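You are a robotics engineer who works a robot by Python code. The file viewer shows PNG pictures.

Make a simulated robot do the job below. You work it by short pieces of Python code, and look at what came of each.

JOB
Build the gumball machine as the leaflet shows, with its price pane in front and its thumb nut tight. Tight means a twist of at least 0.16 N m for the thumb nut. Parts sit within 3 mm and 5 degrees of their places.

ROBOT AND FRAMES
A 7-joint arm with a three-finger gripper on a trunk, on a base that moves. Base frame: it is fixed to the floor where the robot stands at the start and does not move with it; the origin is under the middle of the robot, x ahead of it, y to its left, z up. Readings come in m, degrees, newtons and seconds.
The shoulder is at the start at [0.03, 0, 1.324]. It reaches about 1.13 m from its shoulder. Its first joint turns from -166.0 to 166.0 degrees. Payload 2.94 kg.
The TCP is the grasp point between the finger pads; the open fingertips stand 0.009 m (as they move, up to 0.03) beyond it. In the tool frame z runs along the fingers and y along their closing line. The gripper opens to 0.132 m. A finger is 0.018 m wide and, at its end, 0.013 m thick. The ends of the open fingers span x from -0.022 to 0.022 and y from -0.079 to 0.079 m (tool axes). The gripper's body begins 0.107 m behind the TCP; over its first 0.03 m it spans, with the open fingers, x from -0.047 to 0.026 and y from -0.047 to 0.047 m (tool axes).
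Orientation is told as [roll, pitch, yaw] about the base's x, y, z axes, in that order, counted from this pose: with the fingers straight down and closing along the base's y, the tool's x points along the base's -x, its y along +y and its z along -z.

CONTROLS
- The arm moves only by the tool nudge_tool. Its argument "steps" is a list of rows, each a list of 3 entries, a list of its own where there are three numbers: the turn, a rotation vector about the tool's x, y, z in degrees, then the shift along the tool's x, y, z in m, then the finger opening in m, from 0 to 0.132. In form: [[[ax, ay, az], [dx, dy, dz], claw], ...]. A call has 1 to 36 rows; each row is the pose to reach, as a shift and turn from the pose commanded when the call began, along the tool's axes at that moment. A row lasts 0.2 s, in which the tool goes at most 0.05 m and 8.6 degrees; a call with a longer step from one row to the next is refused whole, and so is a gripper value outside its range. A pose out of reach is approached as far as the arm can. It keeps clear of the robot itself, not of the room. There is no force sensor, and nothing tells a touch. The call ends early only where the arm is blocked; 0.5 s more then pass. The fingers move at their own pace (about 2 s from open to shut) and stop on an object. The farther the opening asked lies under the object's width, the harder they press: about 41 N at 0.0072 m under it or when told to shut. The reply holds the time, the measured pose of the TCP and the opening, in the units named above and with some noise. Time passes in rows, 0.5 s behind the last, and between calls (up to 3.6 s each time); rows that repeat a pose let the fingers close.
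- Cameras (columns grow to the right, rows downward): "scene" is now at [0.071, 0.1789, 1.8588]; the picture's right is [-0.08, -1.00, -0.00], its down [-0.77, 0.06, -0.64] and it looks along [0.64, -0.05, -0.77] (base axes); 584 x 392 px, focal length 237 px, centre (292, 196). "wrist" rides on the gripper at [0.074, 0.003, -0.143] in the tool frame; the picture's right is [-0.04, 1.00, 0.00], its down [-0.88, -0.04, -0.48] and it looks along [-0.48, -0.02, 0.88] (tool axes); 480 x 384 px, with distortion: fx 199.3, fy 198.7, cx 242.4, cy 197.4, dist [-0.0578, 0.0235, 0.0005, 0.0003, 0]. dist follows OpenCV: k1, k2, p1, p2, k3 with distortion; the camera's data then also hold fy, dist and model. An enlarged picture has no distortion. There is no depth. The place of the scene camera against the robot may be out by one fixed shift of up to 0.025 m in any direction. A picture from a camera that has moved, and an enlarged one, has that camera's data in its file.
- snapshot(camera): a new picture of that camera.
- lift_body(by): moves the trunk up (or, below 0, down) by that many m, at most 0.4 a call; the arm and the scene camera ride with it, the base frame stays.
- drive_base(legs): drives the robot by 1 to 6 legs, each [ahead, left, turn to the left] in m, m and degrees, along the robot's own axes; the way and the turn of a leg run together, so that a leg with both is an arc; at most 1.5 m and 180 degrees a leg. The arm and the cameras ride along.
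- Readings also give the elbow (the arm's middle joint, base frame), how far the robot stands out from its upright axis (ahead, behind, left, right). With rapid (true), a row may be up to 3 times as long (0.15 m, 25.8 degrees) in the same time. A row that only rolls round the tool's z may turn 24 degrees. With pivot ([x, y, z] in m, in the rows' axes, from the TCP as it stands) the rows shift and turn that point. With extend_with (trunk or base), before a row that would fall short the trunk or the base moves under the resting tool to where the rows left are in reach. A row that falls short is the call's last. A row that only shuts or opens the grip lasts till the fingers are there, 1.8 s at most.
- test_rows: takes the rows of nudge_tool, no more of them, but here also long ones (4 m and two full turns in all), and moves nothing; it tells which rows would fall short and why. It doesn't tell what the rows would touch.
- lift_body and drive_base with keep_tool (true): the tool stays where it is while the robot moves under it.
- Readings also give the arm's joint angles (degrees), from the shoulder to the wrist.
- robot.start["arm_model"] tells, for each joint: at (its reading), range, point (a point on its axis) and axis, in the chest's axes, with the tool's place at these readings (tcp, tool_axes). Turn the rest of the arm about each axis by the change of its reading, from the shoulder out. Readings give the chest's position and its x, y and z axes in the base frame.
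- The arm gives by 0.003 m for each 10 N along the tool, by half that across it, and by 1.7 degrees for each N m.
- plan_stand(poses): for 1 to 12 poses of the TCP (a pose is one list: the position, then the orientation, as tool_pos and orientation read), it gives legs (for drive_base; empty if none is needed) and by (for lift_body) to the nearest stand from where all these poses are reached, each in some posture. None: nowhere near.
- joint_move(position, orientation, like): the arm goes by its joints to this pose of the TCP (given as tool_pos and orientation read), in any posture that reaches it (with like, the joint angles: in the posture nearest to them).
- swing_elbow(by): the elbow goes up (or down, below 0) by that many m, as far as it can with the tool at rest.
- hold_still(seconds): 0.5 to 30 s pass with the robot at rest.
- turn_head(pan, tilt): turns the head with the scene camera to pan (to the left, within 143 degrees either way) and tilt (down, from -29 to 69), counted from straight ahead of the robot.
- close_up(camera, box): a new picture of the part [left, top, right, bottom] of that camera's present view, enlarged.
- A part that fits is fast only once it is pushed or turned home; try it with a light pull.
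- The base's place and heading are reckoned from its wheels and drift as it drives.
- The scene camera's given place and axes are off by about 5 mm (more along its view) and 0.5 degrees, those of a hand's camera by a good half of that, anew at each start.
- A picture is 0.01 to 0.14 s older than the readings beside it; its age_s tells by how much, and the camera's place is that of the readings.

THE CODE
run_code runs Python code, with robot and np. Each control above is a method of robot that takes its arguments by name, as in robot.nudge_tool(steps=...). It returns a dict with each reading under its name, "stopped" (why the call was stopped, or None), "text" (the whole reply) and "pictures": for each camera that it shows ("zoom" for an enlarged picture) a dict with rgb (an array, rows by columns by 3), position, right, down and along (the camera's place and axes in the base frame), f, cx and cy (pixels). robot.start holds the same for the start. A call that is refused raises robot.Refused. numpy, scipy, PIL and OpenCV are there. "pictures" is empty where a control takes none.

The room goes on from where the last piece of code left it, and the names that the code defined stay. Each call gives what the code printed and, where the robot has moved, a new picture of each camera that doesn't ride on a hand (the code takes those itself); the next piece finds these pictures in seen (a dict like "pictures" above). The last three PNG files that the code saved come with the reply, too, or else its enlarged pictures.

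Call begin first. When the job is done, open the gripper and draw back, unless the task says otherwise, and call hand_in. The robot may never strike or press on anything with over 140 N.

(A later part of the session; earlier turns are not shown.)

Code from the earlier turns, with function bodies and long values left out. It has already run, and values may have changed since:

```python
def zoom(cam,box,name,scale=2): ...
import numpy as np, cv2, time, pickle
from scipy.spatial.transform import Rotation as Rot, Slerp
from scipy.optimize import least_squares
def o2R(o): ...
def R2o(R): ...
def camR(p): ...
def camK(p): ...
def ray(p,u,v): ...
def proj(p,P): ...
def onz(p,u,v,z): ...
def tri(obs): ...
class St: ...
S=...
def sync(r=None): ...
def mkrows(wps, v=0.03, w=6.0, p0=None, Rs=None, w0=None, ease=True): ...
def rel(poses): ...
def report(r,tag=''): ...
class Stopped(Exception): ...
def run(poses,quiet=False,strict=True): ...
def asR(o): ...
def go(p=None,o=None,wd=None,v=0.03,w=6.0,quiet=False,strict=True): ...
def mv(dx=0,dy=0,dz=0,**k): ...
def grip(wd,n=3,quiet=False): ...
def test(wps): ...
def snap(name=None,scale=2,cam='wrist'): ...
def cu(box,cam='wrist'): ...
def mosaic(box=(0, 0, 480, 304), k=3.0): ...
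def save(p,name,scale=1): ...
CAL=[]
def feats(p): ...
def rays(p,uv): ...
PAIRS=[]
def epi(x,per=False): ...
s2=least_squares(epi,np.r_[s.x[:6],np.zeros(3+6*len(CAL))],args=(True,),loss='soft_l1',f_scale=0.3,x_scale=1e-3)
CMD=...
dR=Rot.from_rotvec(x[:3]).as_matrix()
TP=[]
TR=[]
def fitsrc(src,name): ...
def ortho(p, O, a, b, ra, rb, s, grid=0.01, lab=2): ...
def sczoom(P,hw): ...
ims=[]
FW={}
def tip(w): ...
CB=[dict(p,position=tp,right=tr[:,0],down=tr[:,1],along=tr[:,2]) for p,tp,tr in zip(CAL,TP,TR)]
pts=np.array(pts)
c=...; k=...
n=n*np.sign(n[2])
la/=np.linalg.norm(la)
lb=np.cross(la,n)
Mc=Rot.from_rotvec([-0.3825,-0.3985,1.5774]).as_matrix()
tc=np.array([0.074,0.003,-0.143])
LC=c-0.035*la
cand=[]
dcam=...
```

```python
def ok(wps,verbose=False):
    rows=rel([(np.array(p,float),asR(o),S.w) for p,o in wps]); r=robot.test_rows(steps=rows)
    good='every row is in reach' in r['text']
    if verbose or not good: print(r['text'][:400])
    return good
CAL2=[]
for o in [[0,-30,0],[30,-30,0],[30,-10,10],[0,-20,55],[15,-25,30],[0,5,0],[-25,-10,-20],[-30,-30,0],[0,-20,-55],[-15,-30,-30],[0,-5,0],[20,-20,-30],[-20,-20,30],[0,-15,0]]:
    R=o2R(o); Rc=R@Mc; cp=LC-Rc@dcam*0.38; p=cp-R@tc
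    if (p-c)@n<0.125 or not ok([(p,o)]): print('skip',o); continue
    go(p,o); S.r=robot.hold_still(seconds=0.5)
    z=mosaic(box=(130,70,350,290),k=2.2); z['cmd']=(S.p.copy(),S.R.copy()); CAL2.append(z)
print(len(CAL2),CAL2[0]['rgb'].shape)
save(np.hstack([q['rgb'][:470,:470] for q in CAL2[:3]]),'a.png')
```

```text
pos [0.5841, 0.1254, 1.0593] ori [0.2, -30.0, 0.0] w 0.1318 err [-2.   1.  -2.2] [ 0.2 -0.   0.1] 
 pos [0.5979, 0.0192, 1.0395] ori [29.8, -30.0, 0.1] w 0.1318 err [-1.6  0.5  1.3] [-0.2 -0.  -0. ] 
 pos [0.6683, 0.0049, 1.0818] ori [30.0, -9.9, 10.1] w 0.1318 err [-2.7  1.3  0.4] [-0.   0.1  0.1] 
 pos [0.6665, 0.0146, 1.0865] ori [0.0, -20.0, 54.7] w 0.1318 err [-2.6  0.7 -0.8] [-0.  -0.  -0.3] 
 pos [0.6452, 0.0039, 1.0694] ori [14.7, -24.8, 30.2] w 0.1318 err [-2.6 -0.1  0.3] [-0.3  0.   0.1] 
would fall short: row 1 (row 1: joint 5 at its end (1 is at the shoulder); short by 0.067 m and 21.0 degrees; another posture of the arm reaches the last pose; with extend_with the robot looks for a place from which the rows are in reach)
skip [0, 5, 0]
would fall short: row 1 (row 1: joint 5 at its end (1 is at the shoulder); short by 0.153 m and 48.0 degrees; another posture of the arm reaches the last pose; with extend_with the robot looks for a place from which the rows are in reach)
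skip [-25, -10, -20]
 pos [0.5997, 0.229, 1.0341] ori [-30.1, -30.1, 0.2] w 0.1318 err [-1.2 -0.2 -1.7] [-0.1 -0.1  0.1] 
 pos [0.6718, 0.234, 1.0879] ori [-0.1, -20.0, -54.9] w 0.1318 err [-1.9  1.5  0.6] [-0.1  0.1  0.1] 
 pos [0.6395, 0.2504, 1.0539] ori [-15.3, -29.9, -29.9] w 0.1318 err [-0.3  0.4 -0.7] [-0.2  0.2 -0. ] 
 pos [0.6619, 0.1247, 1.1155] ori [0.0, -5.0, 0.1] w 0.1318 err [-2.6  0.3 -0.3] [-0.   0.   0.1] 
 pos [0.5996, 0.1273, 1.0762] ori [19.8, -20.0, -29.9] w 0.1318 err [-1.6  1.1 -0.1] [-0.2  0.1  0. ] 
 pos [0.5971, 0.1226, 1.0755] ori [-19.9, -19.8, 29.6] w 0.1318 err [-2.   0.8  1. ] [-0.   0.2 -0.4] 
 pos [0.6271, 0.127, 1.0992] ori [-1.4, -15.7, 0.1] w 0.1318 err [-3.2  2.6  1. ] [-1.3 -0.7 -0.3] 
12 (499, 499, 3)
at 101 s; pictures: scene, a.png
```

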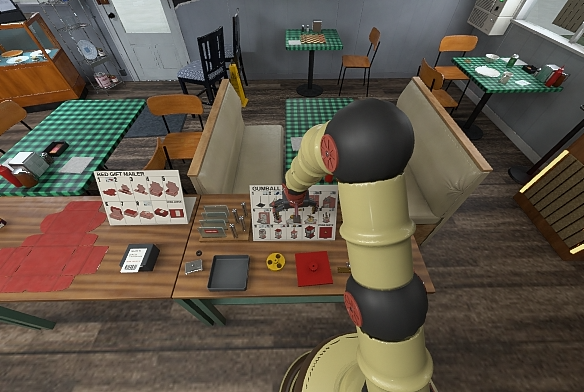

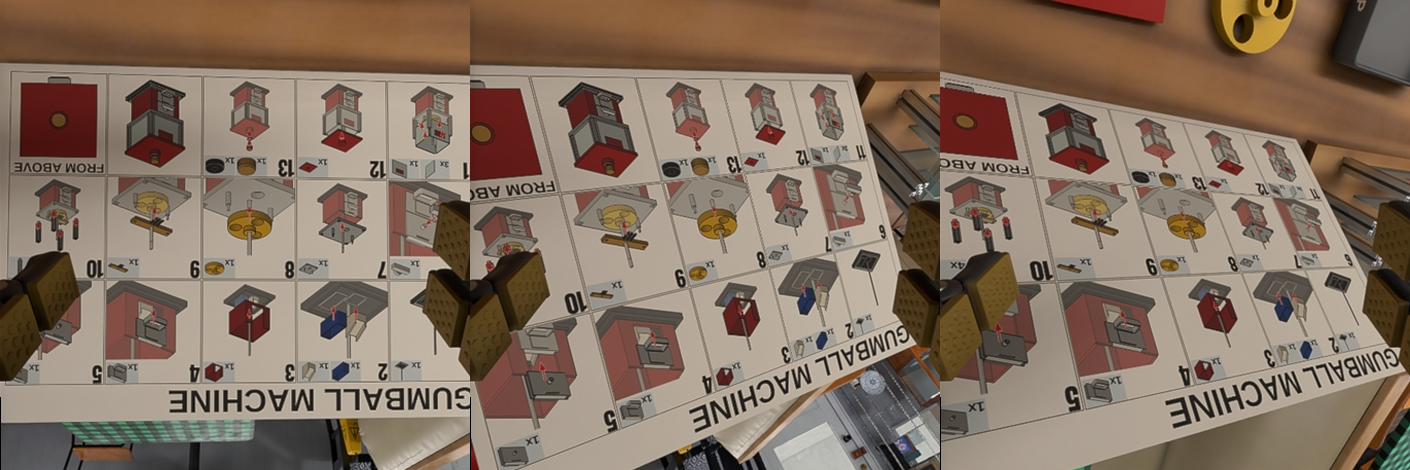

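```python
print(S.r['text'])
from scipy.sparse import lil_matrix
ALL=CAL+CAL2
for p,(a,b) in zip(CAL,CMD): p['cmd']=(np.array(a,float),o2R(b))
def withpose(p,c_,R): return dict(p,position=c_,right=R[:,0],down=R[:,1],along=R[:,2])
def pre(p): R=camR(p); return withpose(p,np.array(p['position'])+R@s2.x[3:6],R@dR)
RA,RB,SS=(-0.245,0.178),(-0.155,0.148),1500
gray=lambda im: cv2.cvtColor(im,cv2.COLOR_RGB2GRAY)
def norm(g):
    g=g.astype(np.float32); m=cv2.GaussianBlur(g,(0,0),8); return np.clip(128+150*(g-m)/(m+10),0,255).astype(np.uint8)
TPL=norm(gray(ortho(CB[7],c,la,lb,RA,RB,SS,grid=0)))
tp0=cv2.goodFeaturesToTrack(TPL,500,0.03,10).reshape(-1,2)
def t2w(t): return c+(t[:,:1]/SS+RA[0])*la+(t[:,1:]/SS+RB[0])*lb
def track(p):
    q=p
    for it in range(3):
        g=norm(gray(ortho(q,c,la,lb,RA,RB,SS,grid=0)))
        t1,st,er=cv2.calcOpticalFlowPyrLK(TPL,g,tp0.reshape(-1,1,2),None,winSize=(21,21),maxLevel=3 if it==0 else 1); t1=t1.reshape(-1,2)
        good=np.zeros(len(t1),bool)
        for i in range(len(t1)):
            if st[i]:
                a=cv2.getRectSubPix(TPL,(21,21),tuple(map(float,tp0[i]))).astype(float).ravel(); b=cv2.getRectSubPix(g,(21,21),tuple(map(float,t1[i]))).astype(float).ravel()
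                good[i]=b.std()>1 and np.corrcoef(a,b)[0,1]>0.8
        uv=proj(q,t2w(t1)); idx=np.where(good)[0]
        okk,rv,tv,inl=cv2.solvePnPRansac(t2w(tp0)[idx],uv[idx],camK(p),None,reprojectionError=1.0,flags=cv2.SOLVEPNP_SQPNP)
        idx=idx[inl.ravel()]; rv,tv=cv2.solvePnPRefineLM(t2w(tp0)[idx],uv[idx],camK(p),None,rv,tv)
        Rc=Rot.from_rotvec(rv.ravel()).as_matrix().T; q=withpose(p,-Rc@tv.ravel(),Rc)
    return q,idx,uv[idx]
TRK=[track(pre(p)) for p in ALL]
for q,idx,uv in TRK: print(len(idx),'%.2f'%np.sqrt(np.mean((proj(q,t2w(tp0)[idx])-uv)**2)),end=' | ')
```

```text
time: 100.6
tool_pos: [0.6272, 0.127, 1.0988]
orientation: [-1.6, -15.7, 0.1]
width: 0.1318
joint angles: [-14.1, 38.5, -12.0, 120.8, 163.1, -18.2, -150.3]
elbow: [0.2972, 0.0669, 1.687]
trunk travel left (down, up): [-0.393, 0.147]
robot x, y, heading: [0.0007, 0.0014, 0.1]
stands out: [0.651, 0.27, 0.276, 0.27]
chest position: [0.008, 0.0027, 1.3295]
chest axes: [[1.0, 0.0, -0.0051], [0.0, 1.0, -0.0021], [0.0051, 0.0021, 1.0]]
head pan, tilt: [-4.5, 50.0]
159 0.08 | 281 0.07 | 269 0.07 | 357 0.06 | 259 0.06 | 349 0.05 | 252 0.06 | 492 0.00 | 392 0.07 | 378 0.06 | 377 0.06 | 370 0.08 | 385 0.07 | 362 0.06 | 336 0.06 | 367 0.06 | 384 0.07 | 349 0.05 | 361 0.06 | 387 0.07 |
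at 101 s; pictures: none, as the robot has not moved
```

```python
N=len(ALL); NP=len(tp0); T0=np.c_[tp0[:,0]/SS+RA[0],tp0[:,1]/SS+RB[0]]
def ba(free_int):
    def f(x):
        po=x[:6*N].reshape(N,6); T=T0+x[6*N:6*N+2*NP].reshape(NP,2); ki=x[-3:]
        X=c+T[:,:1]*la+T[:,1:]*lb; o=[]
        for i,(q,idx,uv) in enumerate(TRK):
            R=Rot.from_rotvec(po[i,3:]).as_matrix()@camR(q); Q=(X[idx]-q['position']-po[i,:3])@R
            o.append(((Q[:,:2]/Q[:,2:]*(1+ki[0])+ki[1:])*q['f']+[q['cx'],q['cy']]-uv).ravel()/0.07)
        o.append((T-T0).ravel()/0.005); o.append(ki/(0.02 if free_int else 1e-7))
        return np.concatenate(o)
    x0=np.zeros(6*N+2*NP+3); m=len(f(x0)); J=lil_matrix((m,len(x0)),dtype=int); r=0
    for i,(q,idx,uv) in enumerate(TRK):
        for k_ in idx:
            J[r:r+2,6*i:6*i+6]=1; J[r:r+2,6*N+2*k_:6*N+2*k_+2]=1; J[r:r+2,-3:]=1; r+=2
    for k_ in range(2*NP+3): J[r+k_,6*N+k_]=1
    from scipy.optimize._numdiff import approx_derivative, group_columns
    J=J.tocsr(); grp=group_columns(J); x=x0
    for it in range(5):
        e=f(x); Jm=approx_derivative(f,x,method='2-point',abs_step=1e-7,sparsity=(J,grp)); w_=1/np.sqrt(1+(e/2)**2)
        Jw=Jm.multiply(w_[:,None]).tocsr(); x=x-np.linalg.solve((Jw.T@Jw).toarray(),Jw.T@(e*w_))
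    print('rms',np.sqrt(np.mean(f(x)**2)),'intr',x[-3:])
    po=x[:6*N].reshape(N,6)
    return [q['position']+po[i,:3] for i,(q,_,_) in enumerate(TRK)],[Rot.from_rotvec(po[i,3:]).as_matrix()@camR(q) for i,(q,_,_) in enumerate(TRK)],x
def fitsrc(src,name,TP,TR,show=False,skip=()):
    def f(y):
        G=Rot.from_rotvec(y[:3]).as_matrix(); M=Rot.from_rotvec(y[6:9]).as_matrix(); o=[]
        for i,((p,R),tp,tr) in enumerate(zip(src,TP,TR)):
            if i in skip: continue
            o.append(np.r_[(p+R@y[9:12]-(G@(tp-c)*(1+y[12])+c+y[3:6]))*1000,Rot.from_matrix((R@M)@(G@tr).T).as_rotvec()*500])
        return np.concatenate(o)
    M0=Rot.from_matrix(src[0][1].T@TR[0]).as_rotvec()
    s=least_squares(f,np.r_[np.zeros(6),M0,np.zeros(4)],x_scale=1e-3)
    sd=np.sqrt(np.diag(np.linalg.inv(s.jac.T@s.jac)))*s.fun.std()
    print(name,s.x,'\n   sd',sd); e=s.fun.reshape(-1,6); e[:,3:]*=57.3/500
    if show: print(np.round(e,2))
    print('   rms',np.sqrt((e**2).mean(0))); return s.x
for fi in (True,False):
    TP2,TR2,xb=ba(fi)
    ycmd=fitsrc([p['cmd'] for p in ALL],'cmd',TP2,TR2,skip=(19,))
    yread=fitsrc([(p['tool'][0],o2R(p['tool'][1])) for p in ALL],'read',TP2,TR2)
    ycam=fitsrc([(np.array(p['position']),camR(p)) for p in ALL],'cam',TP2,TR2)
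```

```text
rms 0.6113637703353888 intr [-0.0002 -0.0007 -0.0009]
cmd [ 0.0002 -0.0011 -0.      0.0019  0.0008  0.0016 -0.3826 -0.3907  1.5761  0.0689  0.0041 -0.1404 -0.0036] 
   sd [0.0007 0.0007 0.0011 0.0005 0.0004 0.0007 0.0009 0.0009 0.001  0.0007 0.0005 0.0008 0.0023]
   rms [0.5355 0.5825 0.6705 0.1395 0.1156 0.1207]
read [-0.0018 -0.0003  0.0007  0.0001  0.0008  0.0024 -0.3835 -0.3905  1.5751  0.0684  0.0035 -0.1409 -0.0038] 
   sd [0.0004 0.0005 0.0007 0.0003 0.0003 0.0005 0.0006 0.0006 0.0006 0.0004 0.0003 0.0005 0.0014]
   rms [0.5756 0.6158 0.6927 0.0508 0.0636 0.0514]
cam [-0.0016 -0.0004  0.0004  0.0001 -0.0002  0.0011  0.0045  0.0062 -0.001   0.0004  0.0021  0.0037  0.0007] 
   sd [0.0005 0.0005 0.0007 0.0003 0.0003 0.0005 0.0005 0.0006 0.0006 0.0003 0.0004 0.0006 0.0015]
   rms [0.8277 0.6895 0.6378 0.0513 0.045  0.0511]
rms 0.6211228482906486 intr [-0. -0. -0.]
cmd [ 0.0002 -0.001  -0.0001  0.002   0.0008  0.0018 -0.3837 -0.3909  1.5759  0.0687  0.0041 -0.1405 -0.0037] 
   sd [0.0007 0.0008 0.0011 0.0005 0.0004 0.0007 0.0009 0.001  0.001  0.0007 0.0005 0.0008 0.0023]
   rms [0.5742 0.5935 0.6503 0.1412 0.116  0.1236]
read [-0.0018 -0.0002  0.0006  0.0002  0.0008  0.0025 -0.3846 -0.3906  1.5749  0.0683  0.0035 -0.141  -0.0039] 
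   sd [0.0005 0.0005 0.0007 0.0003 0.0003 0.0005 0.0006 0.0006 0.0006 0.0004 0.0003 0.0005 0.0015]
   rms [0.5509 0.6096 0.7245 0.0526 0.067  0.054 ]
cam [-0.0016 -0.0003  0.0003  0.0002 -0.0002  0.0013  0.0037  0.0067 -0.0009  0.0004  0.0024  0.0037  0.0006] 
   sd [0.0005 0.0005 0.0007 0.0003 0.0003 0.0005 0.0005 0.0007 0.0006 0.0003 0.0004 0.0006 0.0016]
   rms [0.8338 0.7068 0.6711 0.052  0.048  0.0525]
at 101 s; pictures: none, as the robot has not moved
```

```python
lib4 = r'''
MT=Rot.from_rotvec([-0.3840,-0.3906,1.5752]).as_matrix(); TT=np.array([0.0690,0.0036,-0.1409])
MN=Rot.from_rotvec([-0.3825,-0.3985,1.5774]).as_matrix(); TN=np.array([0.0738,0.0028,-0.1431])
def tip(w): return np.sqrt(0.059**2-(w/2-0.021)**2)-0.029
def withpose(p,c_,R): return dict(p,position=np.array(c_,float),right=R[:,0],down=R[:,1],along=R[:,2])
def intool(p): return withpose(p,TT,MT)
def fix(p):
    # best estimate of the tool pose from camera data and readings; camera placed by the calibrated mount
    R1=camR(p)@MN.T; p1=np.array(p['position'])-R1@TN
    p2,R2=p['tool'][0],o2R(p['tool'][1])
    R=R1@Rot.from_rotvec(0.45*Rot.from_matrix(R1.T@R2).as_rotvec()).as_matrix(); t=0.45*p1+0.55*p2
    q=withpose(p,t+R@TT,R@MT); q['T']=(t,R); q['cmd']=(S.p.copy(),S.R.copy()); return q
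def draw(p,polys,scale=1,col=(0,255,0),im=None):
    if im is None: im=cv2.resize(p['rgb'],None,fx=scale,fy=scale,interpolation=cv2.INTER_CUBIC)
    for P in polys:
        uv=(np.atleast_2d(proj(p,P))+0.5)*scale-0.5
        if len(uv)==1: cv2.circle(im,tuple(np.round(uv[0]*16).astype(int)),48,col,1,cv2.LINE_AA,4)
        else: cv2.polylines(im,[np.round(uv*16).astype(np.int32)],False,col,1,cv2.LINE_AA,4)
    return im
def pads(w):
    t=tip(w); o=[]
    for x0,x1,y in((-0.009,0.009,-w/2),(-0.022,-0.004,w/2),(0.004,0.022,w/2)):
        o.append(np.array([[x0,y,t],[x1,y,t],[x1,y,t-0.025],[x0,y,t-0.025],[x0,y,t]]))
    return o
'''
open('lib4.py','w').write(lib4); exec(lib4)
MN_=Rot.from_matrix([o2R(p['tool'][1]).T@camR(p) for p in ALL]).mean(); TN_=np.mean([o2R(p['tool'][1]).T@(p['position']-p['tool'][0]) for p in ALL],0)
print(MN_.as_rotvec(),TN_); MN=MN_.as_matrix(); TN=TN_
a=draw(intool(FW[0.04]),pads(0.04),2)[100:700,500:1300]; b=draw(intool(FW[0.10]),pads(0.10),2)[100:700,100:1700]
save(a,'a.png'); save(b,'b.png')
r=robot.joint_move(position=[0.5,0.05,1.15],orientation=[0,0,0],like=[-5,15,25,100,0,40,5]); print(r['text']); sync(r)
```

```text
[-0.3826 -0.3989  1.5772] [ 0.0734  0.0025 -0.1435]
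time: 105.2
tool_pos: [0.5001, 0.0504, 1.1503]
orientation: [0.3, -0.1, 0.2]
width: 0.1318
joint angles: [-5.8, 22.9, -9.8, 128.7, 0.3, 37.9, 5.3]
elbow: [0.2037, 0.0174, 1.7205]
trunk travel left (down, up): [-0.393, 0.147]
robot x, y, heading: [0.0007, 0.0014, 0.1]
stands out: [0.555, 0.27, 0.275, 0.27]
chest position: [0.0057, 0.0018, 1.3037]
chest axes: [[1.0, 0.0, -0.0041], [0.0, 1.0, -0.0013], [0.0041, 0.0013, 1.0]]
head pan, tilt: [-4.5, 50.0]
at 105 s; pictures: scene, a.png, b.png
```

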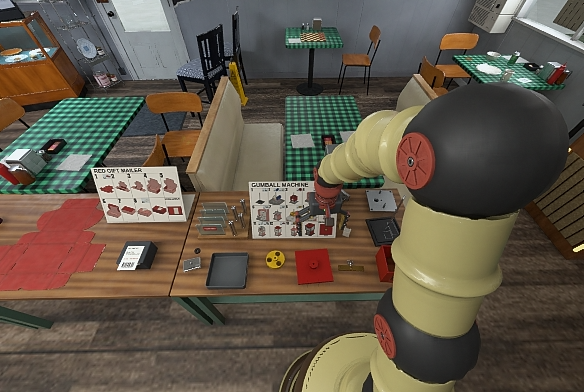

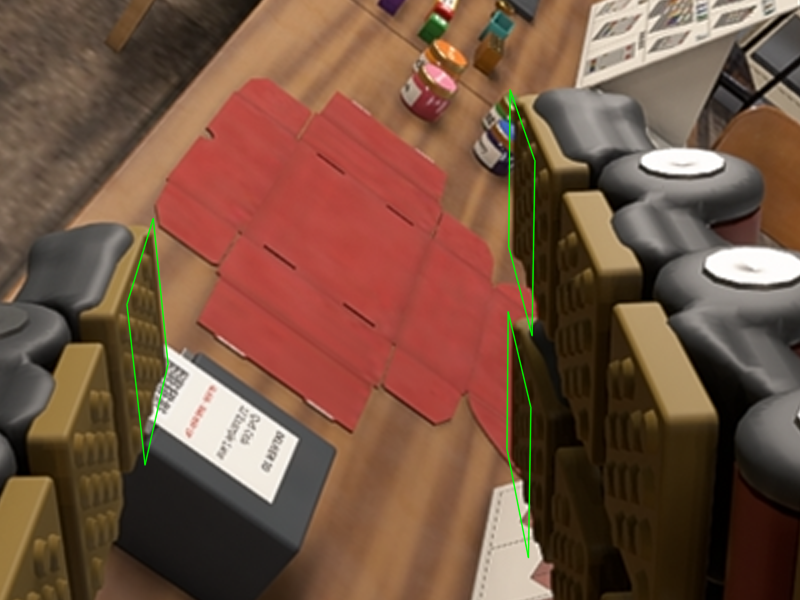

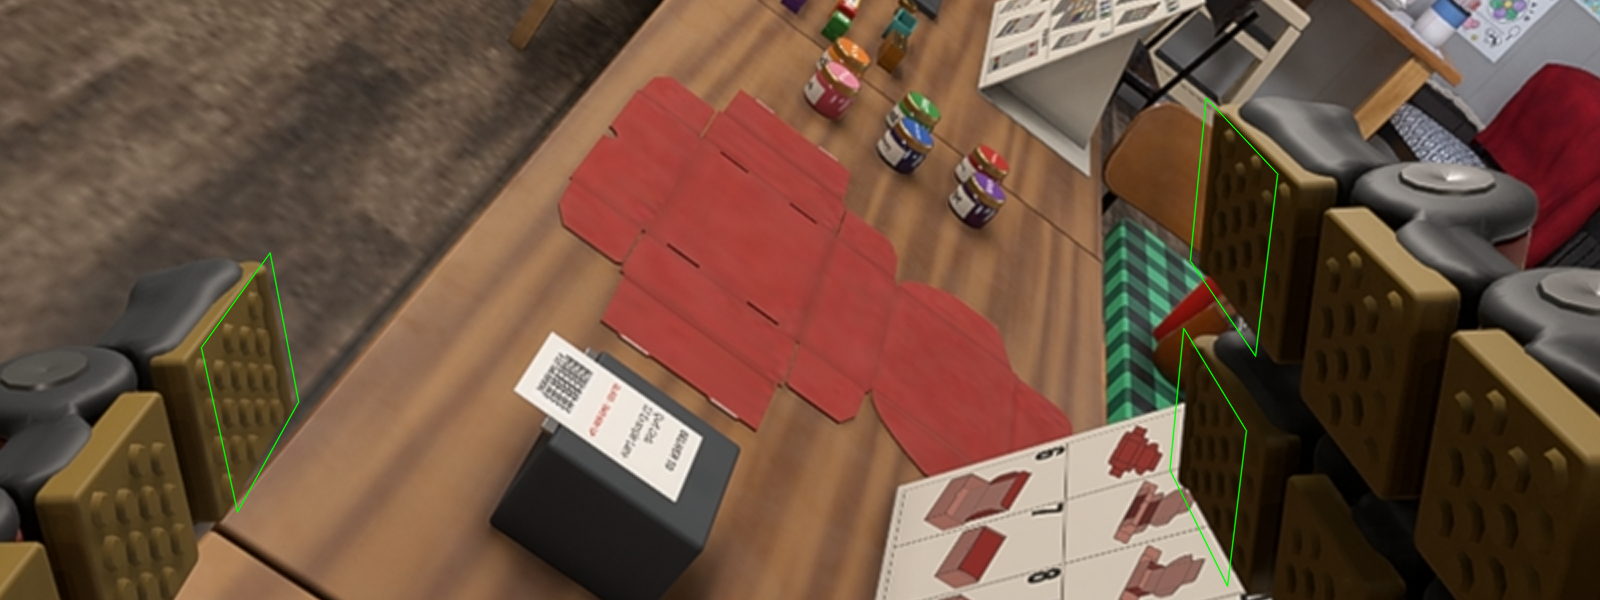

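```python
pickle.dump(dict(c=c,la=la,lb=lb,n=n,TPL=TPL,tp0=tp0),open('leaf.pkl','wb'))
FA=[fix(p) for p in CAL]
def top(p,z,xr,yr,s,grid=0.01,lab=2):
    # top view as the robot sees it: up = +x, left = +y ; labels in mm
    us=yr[1]-np.arange(0,yr[1]-yr[0],1/s); vs=xr[1]-np.arange(0,xr[1]-xr[0],1/s)
    im=ortho(p,[xr[1],yr[1],z],[0,-1,0],[-1,0,0],(0,yr[1]-yr[0]),(0,xr[1]-xr[0]),s,grid=0)
    if grid:
        ov=im.copy()
        ky=range(int(np.ceil(yr[0]/grid)),int(np.floor(yr[1]/grid))+1); kx=range(int(np.ceil(xr[0]/grid)),int(np.floor(xr[1]/grid))+1)
        for k in ky: x=int(round((yr[1]-k*grid)*s)); cv2.line(ov,(x,0),(x,im.shape[0]),(0,255,255),1)
        for k in kx: y=int(round((xr[1]-k*grid)*s)); cv2.line(ov,(0,y),(im.shape[1],y),(0,255,255),1)
        im=cv2.addWeighted(im,0.8,ov,0.2,0)
        for k in ky:
            if k%lab==0: cv2.putText(im,'%g'%round(k*grid*1000,1),(int((yr[1]-k*grid)*s)+2,12),0,0.42,(255,255,0),1,cv2.LINE_AA)
        for k in kx:
            if k%lab==0: cv2.putText(im,'%g'%round(k*grid*1000,1),(2,int((xr[1]-k*grid)*s)-2),0,0.42,(255,255,0),1,cv2.LINE_AA)
    return im
save(top(FA[0],0.78,(0.3,1.05),(-0.55,0.35),1200,0.05,2),'a.png')
save(top(FA[4],0.78,(0.3,1.05),(-0.1,0.8),1200,0.05,2),'b.png')
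```

```text
at 105 s; pictures: a.png, b.png
```

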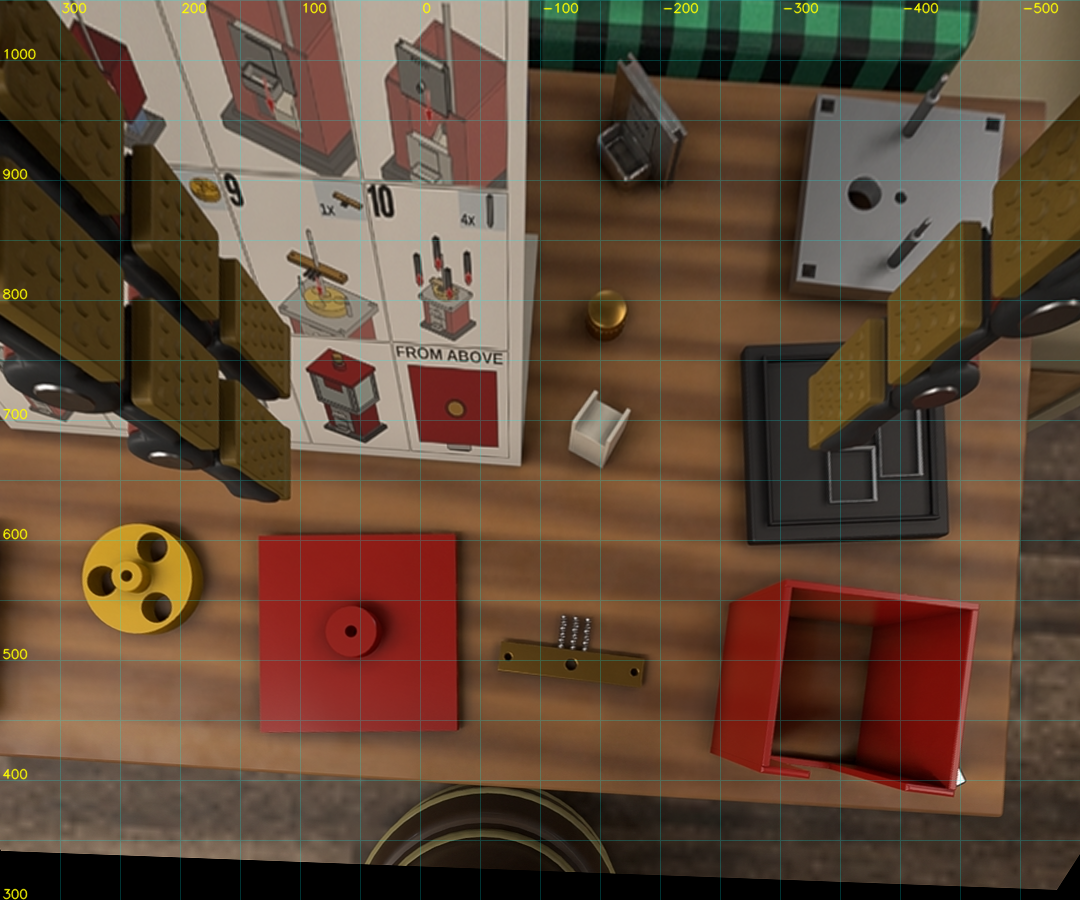

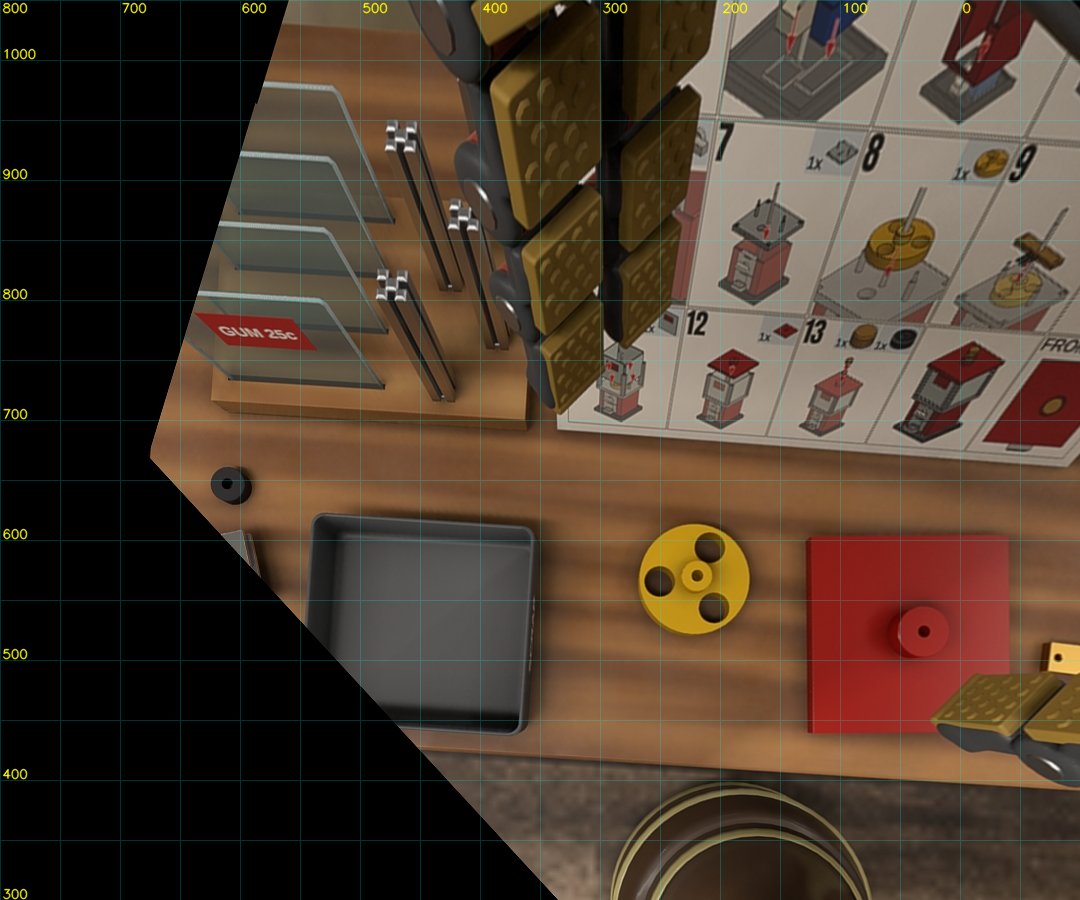

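```python
r=robot.drive_base(legs=[[0.05,-0.3,0]]); print(r['text']); sync(r)
def shot(box=(0,0,480,304),k=2.5,settle=True):
    if settle: S.r=robot.hold_still(seconds=0.5)
    return fix(mosaic(box,k))
def shotat(P,hw,k=5.5,settle=True):
    # enlarged picture(s) covering half-width hw (m) about the point P
    if settle: S.r=robot.hold_still(seconds=0.5)
    t,R=np.array(S.r['tool_pos']),o2R(S.r['orientation'])
    w=dict(position=t+R@TT,right=(R@MT)[:,0],down=(R@MT)[:,1],along=(R@MT)[:,2],f=199.3,fy=198.7,cx=242.4,cy=197.4,dist=np.array([-0.0578,0.0235,0.0005,0.0003,0]))
    P=np.atleast_2d(P); pts=np.array([q+hw*(a*w['right']+b*w['down']) for q in P for a in(-1,1) for b in(-1,1)])
    uv=proj(w,pts); l,t_=np.maximum(uv.min(0),0); r_,b=np.minimum(uv.max(0),[480,384])
    return fix(mosaic((l,t_,r_,b),k))
V=[shot()]
save(V[0]['rgb'][::-1,::-1],'a.png')
```

```text
time: 107.9
tool_pos: [0.5539, -0.2463, 1.1506]
orientation: [0.0, -0.2, 0.4]
width: 0.1318
joint angles: [-5.9, 22.9, -9.8, 128.7, 0.2, 37.9, 5.5]
elbow: [0.2624, -0.2774, 1.7179]
trunk travel left (down, up): [-0.369, 0.171]
robot x, y, heading: [0.0546, -0.2953, 0.1]
stands out: [0.556, 0.27, 0.274, 0.27]
chest position: [0.0584, -0.2962, 1.305]
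chest axes: [[1.0, 0.0026, -0.0041], [-0.0026, 1.0, -0.0011], [0.0041, 0.0012, 1.0]]
head pan, tilt: [-4.5, 50.0]
at 108 s; pictures: scene, a.png
```

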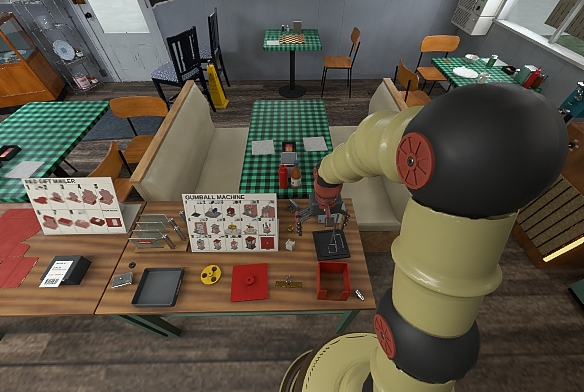

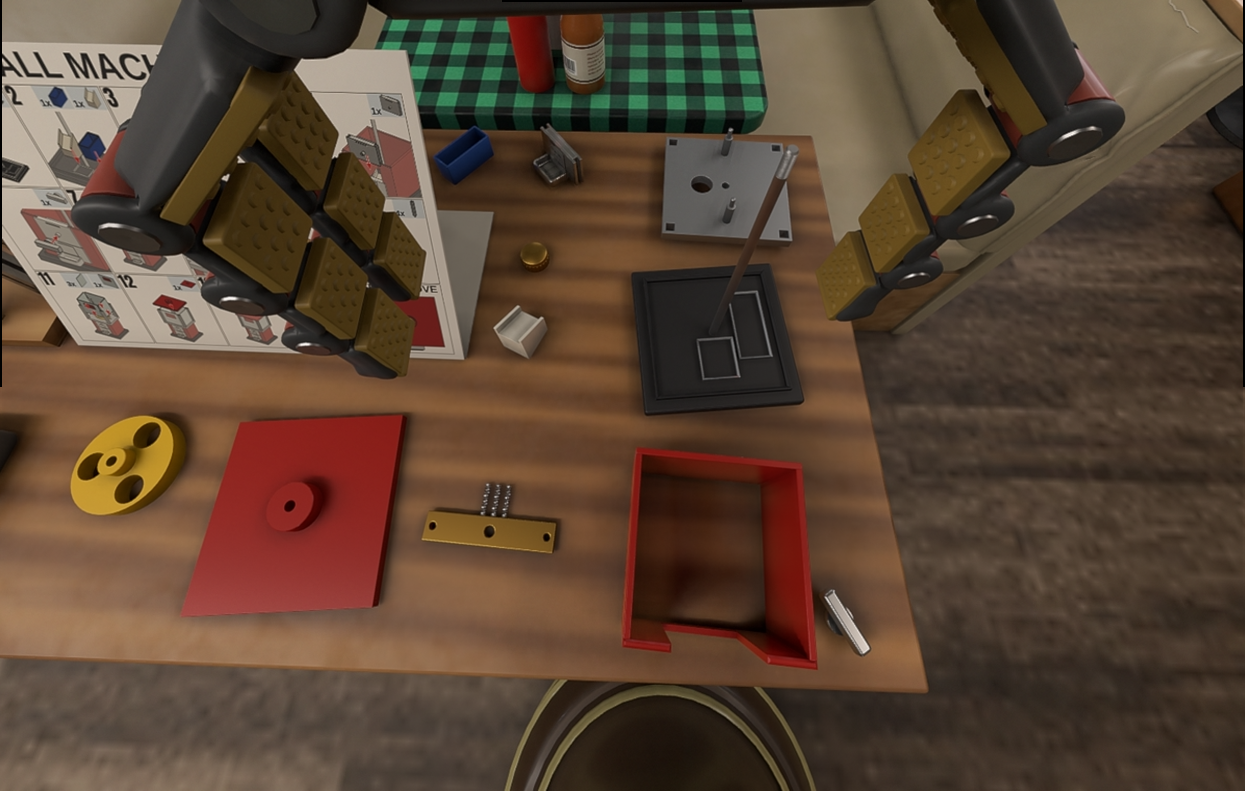

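```python
BC=np.array([0.678,-0.345,0.795])
VB=[]
go([0.57,-0.345,1.12],[0,0,0]); 
VR=[shotat([[0.678,-0.345,1.04]],0.03)]
go([0.575,-0.345,0.98]); VB.append(shotat(BC,0.1,k=4))
go([0.575,-0.345,1.12],quiet=True); go([0.678,-0.235,1.12],[0,0,-90]); VR.append(shotat([[0.678,-0.345,1.04]],0.03))
go([0.678,-0.24,0.96]); VB.append(shotat(BC,0.1,k=4))
go([0.678,-0.24,1.12],quiet=True)
save(VB[0]['rgb'][::-1,::-1],'a.png'); save(VB[1]['rgb'][::-1,::-1],'b.png'); print([v['rgb'].shape for v in VR]); save(np.hstack([v['rgb'][:380] for v in VR]),'c.png')
```

```text
pos [0.5682, -0.345, 1.1197] ori [0.0, 0.1, 0.0] w 0.1318 err [-1.8  0.  -0.3] [0.  0.1 0. ] 
 pos [0.5749, -0.345, 0.9781] ori [0.0, 0.1, 0.0] w 0.1318 err [-0.1  0.  -1.9] [0.  0.1 0. ] 
 pos [0.6778, -0.2345, 1.1193] ori [-0.2, 0.3, -90.0] w 0.1318 err [-0.2  0.5 -0.7] [0.3 0.2 0. ] 
 pos [0.6768, -0.2377, 0.9585] ori [-0.2, 0.3, -89.9] w 0.1318 err [-1.2  2.3 -1.5] [0.3 0.2 0.1] 
[(388, 486, 3), (389, 486, 3)]
at 124 s; pictures: scene, a.png, b.png, c.png
```

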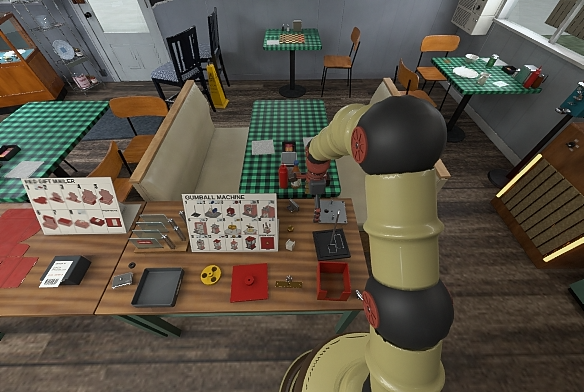

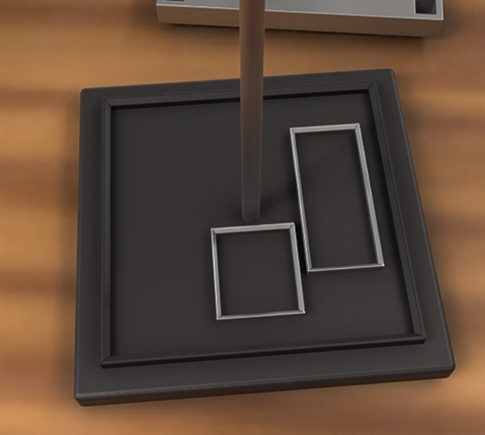

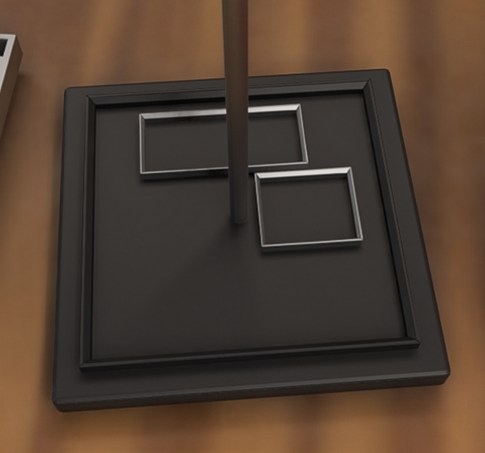

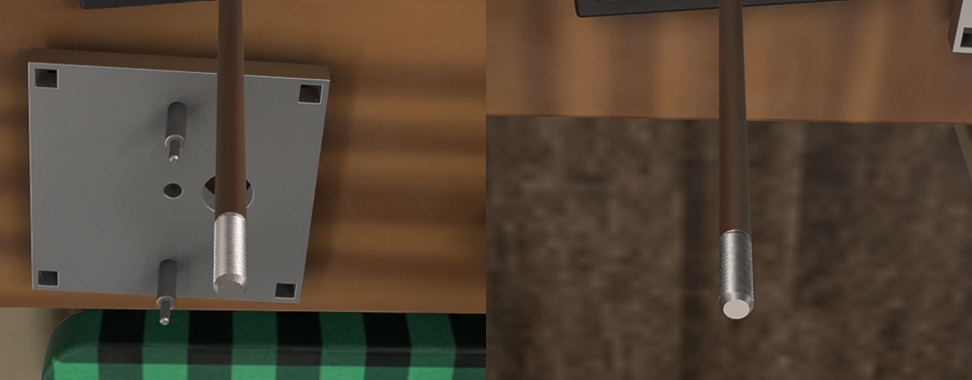

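```python
def fl(p,u,v,s=1): return (p,p['rgb'].shape[1]-1-((u+0.5)/s-0.5),p['rgb'].shape[0]-1-((v+0.5)/s-0.5))
print('rod',tri([(VR[0],230,283),(VR[1],249,308)]))
for a,b in [((211,228),(261,247)),((296,223),(255,173)),((305,314),(351,167)),((217,319),(363,240)),((290,128),(141,173)),((360,124),(138,114)),((384,266),(301,104)),((307,271),(308,162)),((104,100),(82,362)),((374,83),(86,96)),((424,338),(369,81)),((103,362),(418,342))]:
    print(tri([fl(VB[0],*a),fl(VB[1],*b)]))
```

```text
rod (array([ 0.6777, -0.3487,  1.0742]), array([0.0011, 0.0011]))
(array([ 0.6696, -0.331 ,  0.8001]), array([0.0003, 0.0003]))
(array([ 0.6707, -0.3693,  0.7995]), array([0.0004, 0.0004]))
(array([ 0.6271, -0.3702,  0.8001]), array([0., 0.]))
(array([ 0.6259, -0.3326,  0.8006]), array([0.0004, 0.0004]))
(array([ 0.7216, -0.3701,  0.8008]), array([0.0002, 0.0002]))
(array([ 0.724 , -0.4044,  0.7989]), array([0.0001, 0.0001]))
(array([ 0.6474, -0.4062,  0.8009]), array([0.0002, 0.0002]))
(array([ 0.6464, -0.3725,  0.8016]), array([0.0001, 0.0001]))
(array([ 0.742 , -0.2807,  0.8016]), array([0.0005, 0.0005]))
(array([ 0.7482, -0.4143,  0.8001]), array([0.0008, 0.0008]))
(array([ 0.6139, -0.4188,  0.8008]), array([0.0003, 0.0003]))
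(array([ 0.6089, -0.2852,  0.801 ]), array([0.0005, 0.0005]))
at 124 s; pictures: none, as the robot has not moved
```

```python
lib5 = r'''
from scipy.ndimage import map_coordinates
def Rz(a): return Rot.from_euler('z',a,degrees=True).as_matrix()
def Rv(v): return Rot.from_rotvec(np.radians(np.array(v,float))).as_matrix()
def xf(T,P): return np.array(P,float)@T[1].T+T[0]
def mul(A,B): return (A[0]+A[1]@B[0],A[1]@B[1])
def inv(A): return (-A[1].T@A[0],A[1].T)
def fr(x,y,z,yaw=0): return (np.array([x,y,z],float),Rz(yaw))
def pT(T,tag=''): print(tag,np.round(T[0]*1000,2),np.round(Rot.from_matrix(T[1]).as_euler('xyz',degrees=True),2))
def rect(x0,x1,y0,y1,z): return np.array([[x0,y0,z],[x1,y0,z],[x1,y1,z],[x0,y1,z],[x0,y0,z]],float)
def circ(x,y,z,r,a0=0,a1=360,n=37):
    a=np.radians(np.linspace(a0,a1,n)); return np.c_[x+r*np.cos(a),y+r*np.sin(a),np.full(n,z)]
def seg(a,b): return np.array([a,b],float)
def box(x0,x1,y0,y1,z0,z1):
    return [rect(x0,x1,y0,y1,z0),rect(x0,x1,y0,y1,z1)]+[seg([x,y,z0],[x,y,z1]) for x in(x0,x1) for y in (y0,y1)]
def cyl_sil(C,x,y,z0,z1,r):
    d=np.array([C[0]-x,C[1]-y]); L=np.linalg.norm(d); a=np.arctan2(d[1],d[0]); b=np.arccos(min(r/L,1))
    return [seg([x+r*np.cos(t),y+r*np.sin(t),z0],[x+r*np.cos(t),y+r*np.sin(t),z1]) for t in(a+b,a-b)]
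def pin(p,P):
    Q=(P-p['position'])@camR(p); return Q[:,:2]/Q[:,2:]*p['f']+[p['cx'],p['cy']]
def local(p,T):
    Ti=inv(T); return withpose(p,xf(Ti,p['position']),Ti[1]@camR(p))
def ltop(p,T,z,xr,yr,s,grid=0.01,lab=1,polys=(),col=(0,255,0)):
    im=top(local(p,T),z,xr,yr,s,grid,lab); C=local(p,T)['position']
    for P in polys:
        Q=C+(P-C)*((z-C[2])/(P[:,2]-C[2]))[:,None]
        uv=np.c_[(yr[1]-Q[:,1])*s,(xr[1]-Q[:,0])*s]
        cv2.polylines(im,[np.round(uv*16).astype(np.int32)],False,col,1,cv2.LINE_AA,4)
    return im
def top(p,z,xr,yr,s,grid=0.01,lab=2):
    im=ortho(p,[xr[1],yr[1],z],[0,-1,0],[-1,0,0],(0,yr[1]-yr[0]),(0,xr[1]-xr[0]),s,grid=0)
    if grid:
        ov=im.copy()
        ky=range(int(np.ceil(yr[0]/grid)),int(np.floor(yr[1]/grid))+1); kx=range(int(np.ceil(xr[0]/grid)),int(np.floor(xr[1]/grid))+1)
        for k in ky: x=int(round((yr[1]-k*grid)*s)); cv2.line(ov,(x,0),(x,im.shape[0]),(0,255,255),1)
        for k in kx: y=int(round((xr[1]-k*grid)*s)); cv2.line(ov,(0,y),(im.shape[1],y),(0,255,255),1)
        im=cv2.addWeighted(im,0.8,ov,0.2,0)
        for k in ky:
            if k%lab==0: cv2.putText(im,'%g'%round(k*grid*1000,1),(int((yr[1]-k*grid)*s)+2,12),0,0.42,(255,255,0),1,cv2.LINE_AA)
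        for k in kx:
            if k%lab==0: cv2.putText(im,'%g'%round(k*grid*1000,1),(2,int((xr[1]-k*grid)*s)-2),0,0.42,(255,255,0),1,cv2.LINE_AA)
    return im
def gam(im,g=0.6): return (255*(im/255.)**g).astype(np.uint8)
def view(p,P,hw,size=600,polys=(),up=None,g=0.8,col=(0,255,0),asp=1.0):
    # virtual camera at the same place, looking at P, half-width hw metres; returns a picture dict
    C=np.array(p['position']); a=np.array(P,float)-C; D=np.linalg.norm(a); a/=D
    dn=-np.array(p['down']) if up is None else -np.array(up,float); dn=dn-a*(dn@a); dn/=np.linalg.norm(dn); R=np.array([np.cross(dn,a),dn,a]).T
    H_=int(size*asp); q=dict(position=C,right=R[:,0],down=R[:,1],along=R[:,2],f=size/2*D/hw,cx=(size-1)/2,cy=(H_-1)/2)
    H=camK(q)@R.T@camR(p)@np.linalg.inv(camK(p))
    q['rgb']=gam(cv2.warpPerspective(p['rgb'],H,(size,H_),flags=cv2.INTER_CUBIC),g)
    q['im']=draw(q,polys,col=col)
    return q
def efit(pics,model,x0,rs=(6,3,2),sig=None,step=5,pose_sd=None,thr=3.0,verbose=True,mask=None):
    # model(x,i,C) -> list of polylines (or (polyline,polarity)) in the pictures' frame
    x0=np.array(x0,float); nx=len(x0); n=len(pics)
    x=np.r_[x0,np.zeros(6*n if pose_sd else 0)]
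    G=[cv2.GaussianBlur(gam(p['rgb'],0.7).astype(np.float32),(0,0),0.7) for p in pics]
    def cam(x,i):
        if not pose_sd: return pics[i]
        d=x[nx+6*i:nx+6*i+6]; return withpose(pics[i],pics[i]['position']+d[:3],Rot.from_rotvec(d[3:]).as_matrix()@camR(pics[i]))
    def segs(x,i,C):
        L=model(x[:nx],i,C); A=np.vstack([l[:-1] for l in L]); B=np.vstack([l[1:] for l in L]); return A,B
    for R_ in rs:
        data=[]
        for i in range(n):
            q=cam(x,i); C=q['position'].copy(); A,B=segs(x,i,C); a,b=pin(q,A),pin(q,B); ln=np.linalg.norm(b-a,axis=1)
            k=np.maximum(1,(ln/step).astype(int)); si=np.repeat(np.arange(len(A)),k); t=np.concatenate([(np.arange(m)+0.5)/m for m in k])
            P=A[si]+(B[si]-A[si])*t[:,None]; uv=pin(q,P); tg=(b-a)[si]/np.maximum(ln[si],1e-9)[:,None]; nr=np.c_[-tg[:,1],tg[:,0]]
            off=np.arange(-R_-1,R_+1.01,0.25); prof=0
            for dt in(-2,-1,0,1,2):
                pts=uv[:,None]+nr[:,None]*off[None,:,None]+tg[:,None]*dt*min(1,step/5)
                prof=prof+np.stack([map_coordinates(G[i][...,ch],[pts[...,1],pts[...,0]],order=1,mode='nearest') for ch in range(3)],-1)/5
            g=np.linalg.norm(prof[:,4:]-prof[:,:-4],axis=2)/np.sqrt(3); o=off[2:-2]
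            pk=(g[:,1:-1]>=g[:,:-2])&(g[:,1:-1]>=g[:,2:]); sc=g[:,1:-1]*pk*np.exp(-0.5*(o[1:-1]/(R_*0.7))**2)
            j=sc.argmax(1)+1; r_=np.arange(len(j)); g0,g1,g2=g[r_,j-1],g[r_,j],g[r_,j+1]
            d=o[j]+0.25*np.clip(0.5*(g0-g2)/np.minimum(g0-2*g1+g2,-1e-9),-1,1)
            H,W_=G[i].shape[:2]; okk=(g1>thr)&(sc.max(1)>0)&(uv[:,0]>R_+5)&(uv[:,0]<W_-R_-6)&(uv[:,1]>R_+5)&(uv[:,1]<H-R_-6)
            if mask is not None: okk&=mask(i,uv)
            data.append((si[okk],t[okk],(uv+nr*d[:,None])[okk],nr[okk],C,len(okk)))
        def f(x):
            o=[]
            for i,(si,t,uv,nr,C,_) in enumerate(data):
                A,B=segs(x,i,C); o.append(np.sum((pin(cam(x,i),A[si]+(B[si]-A[si])*t[:,None])-uv)*nr,1))
            return o
        def F(x):
            e=np.concatenate(f(x)); s_=max(0.5,R_/4); e=np.sign(e)*s_*np.sqrt(np.log1p((e/s_)**2))*0.5
            pr=[]
            if sig is not None: pr.append((x[:nx]-x0)/np.array(sig,float))
            if pose_sd: pr.append((x[nx:].reshape(-1,6)/np.array([pose_sd]*3+[0.0008]*3)).ravel())
            return np.concatenate([e]+pr)
        s=least_squares(F,x,x_scale='jac',diff_step=None); x=s.x
    e=f(x)
    if verbose:
        print('  fit: inliers',[('%d/%d'%((abs(k)<0.8).sum(),d[5])) for k,d in zip(e,data)],'med',[round(float(np.median(abs(k))),2) for k in e])
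        if pose_sd: print('  cam shifts mm',np.round(x[nx:].reshape(-1,6)[:,:3]*1000,2).tolist())
    efit.cams=[cam(x,i) for i in range(n)]
    try: efit.sd=np.sqrt(np.diag(np.linalg.inv(s.jac.T@s.jac)))[:nx]
    except Exception: efit.sd=None
    return x[:nx]
def hs(L):
    h=max(i.shape[0] for i in L); return np.hstack([np.pad(i,((0,h-i.shape[0]),(0,4),(0,0))) for i in L])
def vs(L):
    w=max(i.shape[1] for i in L); return np.vstack([np.pad(i,((0,4),(0,w-i.shape[1]),(0,0))) for i in L])
'''
open('lib5.py','w').write(lib5); exec(lib5)
M=fr(0.678,-0.3498,0.7965,2.0)
save(hs([gam(ltop(v,M,0.004,(-0.085,0.085),(-0.085,0.085),4500),0.7) for v in VB]),'a.png')
```

```text
at 124 s; pictures: a.png
```

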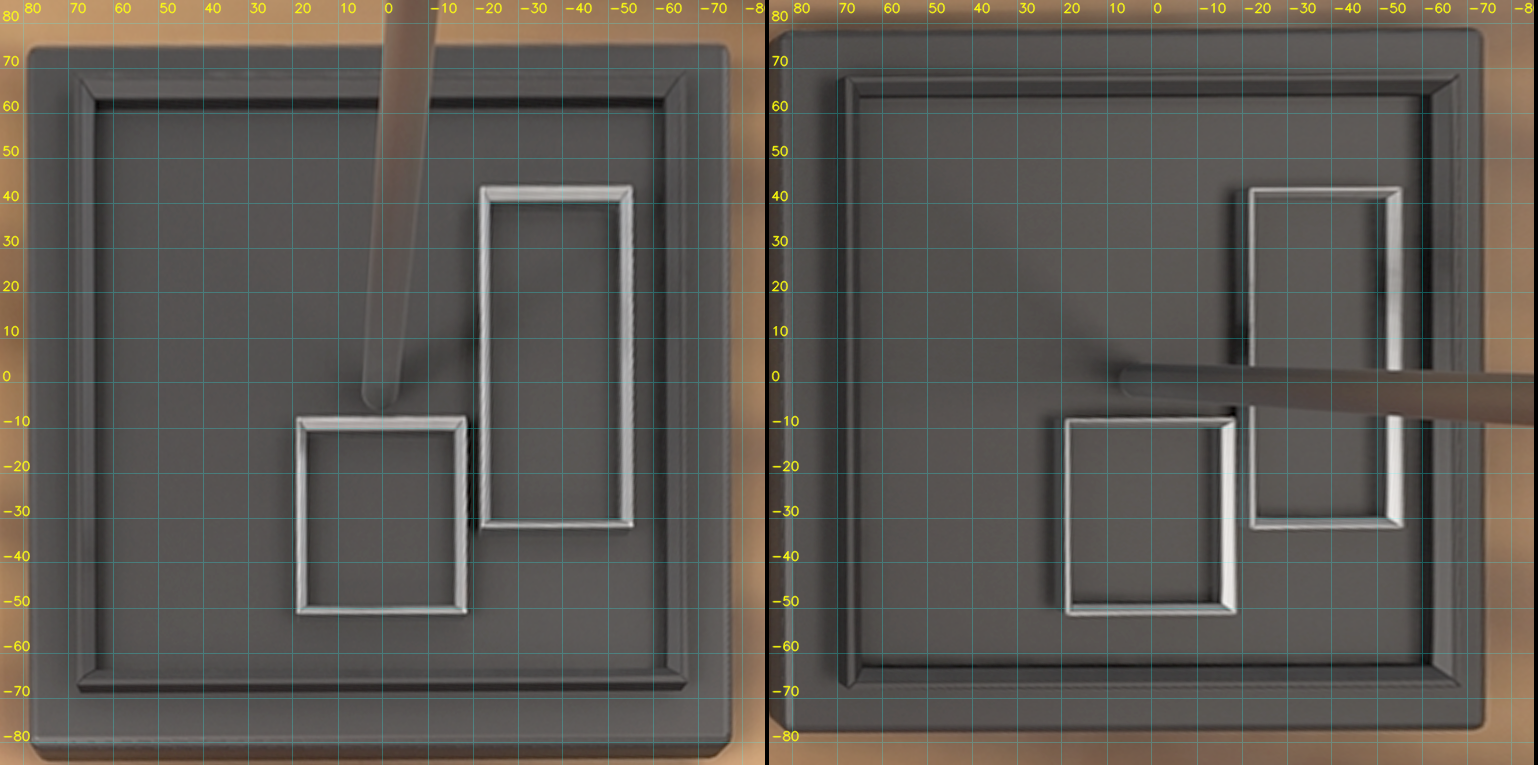

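```python
M=fr(0.6783,-0.3495,0.7965,2.0)
go([0.62,-0.21,1.14],[0,0,0],quiet=True)
go([0.61,-0.2,0.93],[0,0,0])
CH=np.array([0.683,-0.15,0.80])
VC=[shotat(CH,0.04,k=5.75)]
go([0.67,-0.205,0.93],[0,0,75],w=5)
VC.append(shotat(CH,0.04,k=5.75))
go([0.8,-0.2,1.0],[0,0,60])
VC.append(shotat([[0.92,-0.05,0.8],[0.93,-0.17,0.8]],0.055,k=5.75))
save(hs([view(v,CH,0.04)['im'] for v in VC[:2]]),'a.png'); save(VC[2]['rgb'][::-1,::-1],'b.png')
```

```text
pos [0.6079, -0.1979, 0.9288] ori [-0.1, 0.2, 0.0] w 0.1318 err [-2.1  2.1 -1.2] [-0.1  0.2  0. ] 
 pos [0.6698, -0.2022, 0.9297] ori [0.1, 0.1, 75.1] w 0.1318 err [-0.2  2.8 -0.3] [-0.1  0.1  0.1] 
 pos [0.7978, -0.1978, 1.0002] ori [0.5, 0.1, 60.1] w 0.1318 err [-2.2  2.2  0.2] [0.2 0.5 0.1]
at 137 s; pictures: scene, a.png, b.png
```

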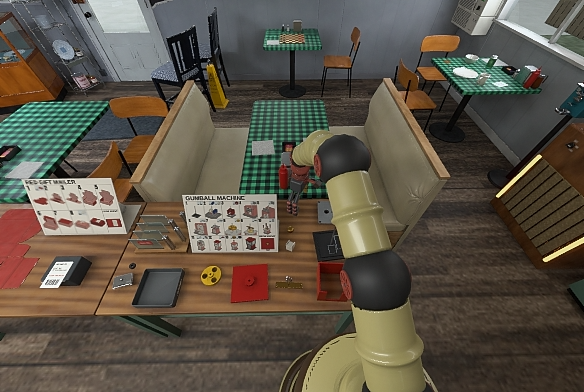

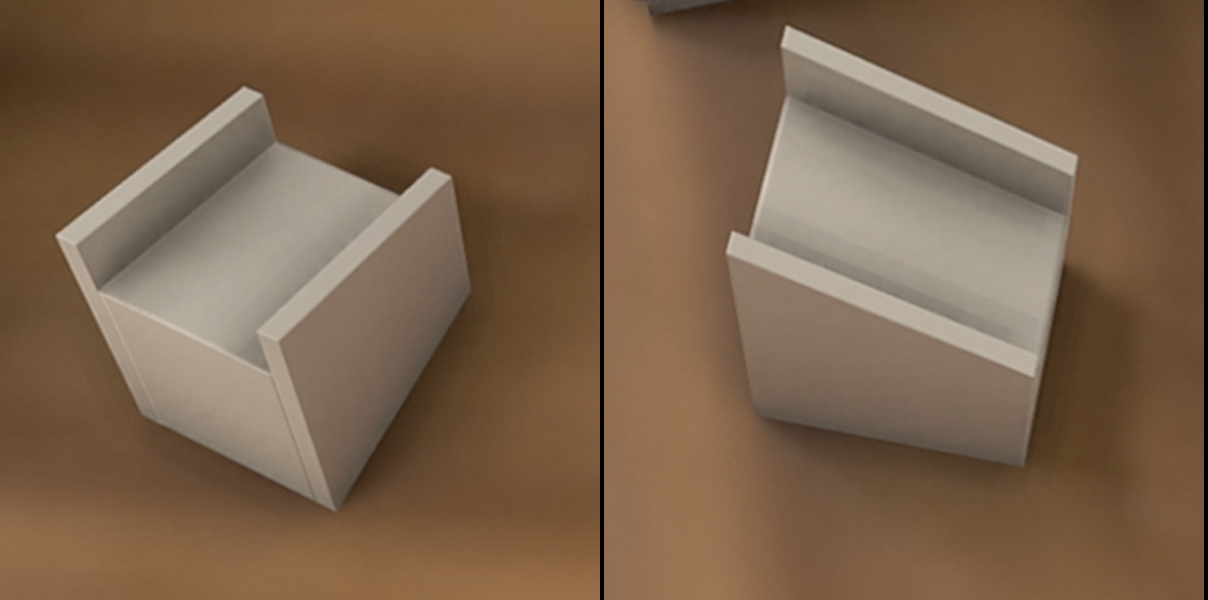

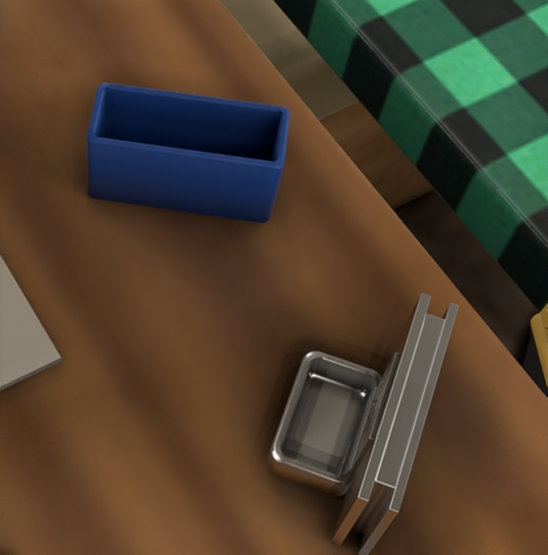

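```python
q0,q1=[view(v,CH,0.04) for v in VC[:2]]
for a,b in [((57,236),(786,26)),((245,86),(1077,156)),((452,178),(1034,375)),((276,344),(728,252)),((335,511),(755,413)),((471,292),(1025,464)),((100,291),(788,96))]:
    print(tri([(q0,*a),(q1,b[0]-604,b[1])]))
```

```text
(array([ 0.6756, -0.1251,  0.8333]), array([0.0005, 0.0005]))
(array([ 0.7087, -0.1434,  0.8136]), array([0.0004, 0.0004]))
(array([ 0.6935, -0.171 ,  0.813 ]), array([0.0006, 0.0006]))
(array([ 0.6606, -0.1523,  0.832 ]), array([0.0004, 0.0004]))
(array([ 0.6603, -0.1527,  0.7818]), array([0.0003, 0.0003]))
(array([ 0.6938, -0.1709,  0.7808]), array([0.0005, 0.0005]))
(array([ 0.6744, -0.1278,  0.8211]), array([0.0004, 0.0004]))
at 137 s; pictures: none, as the robot has not moved
```

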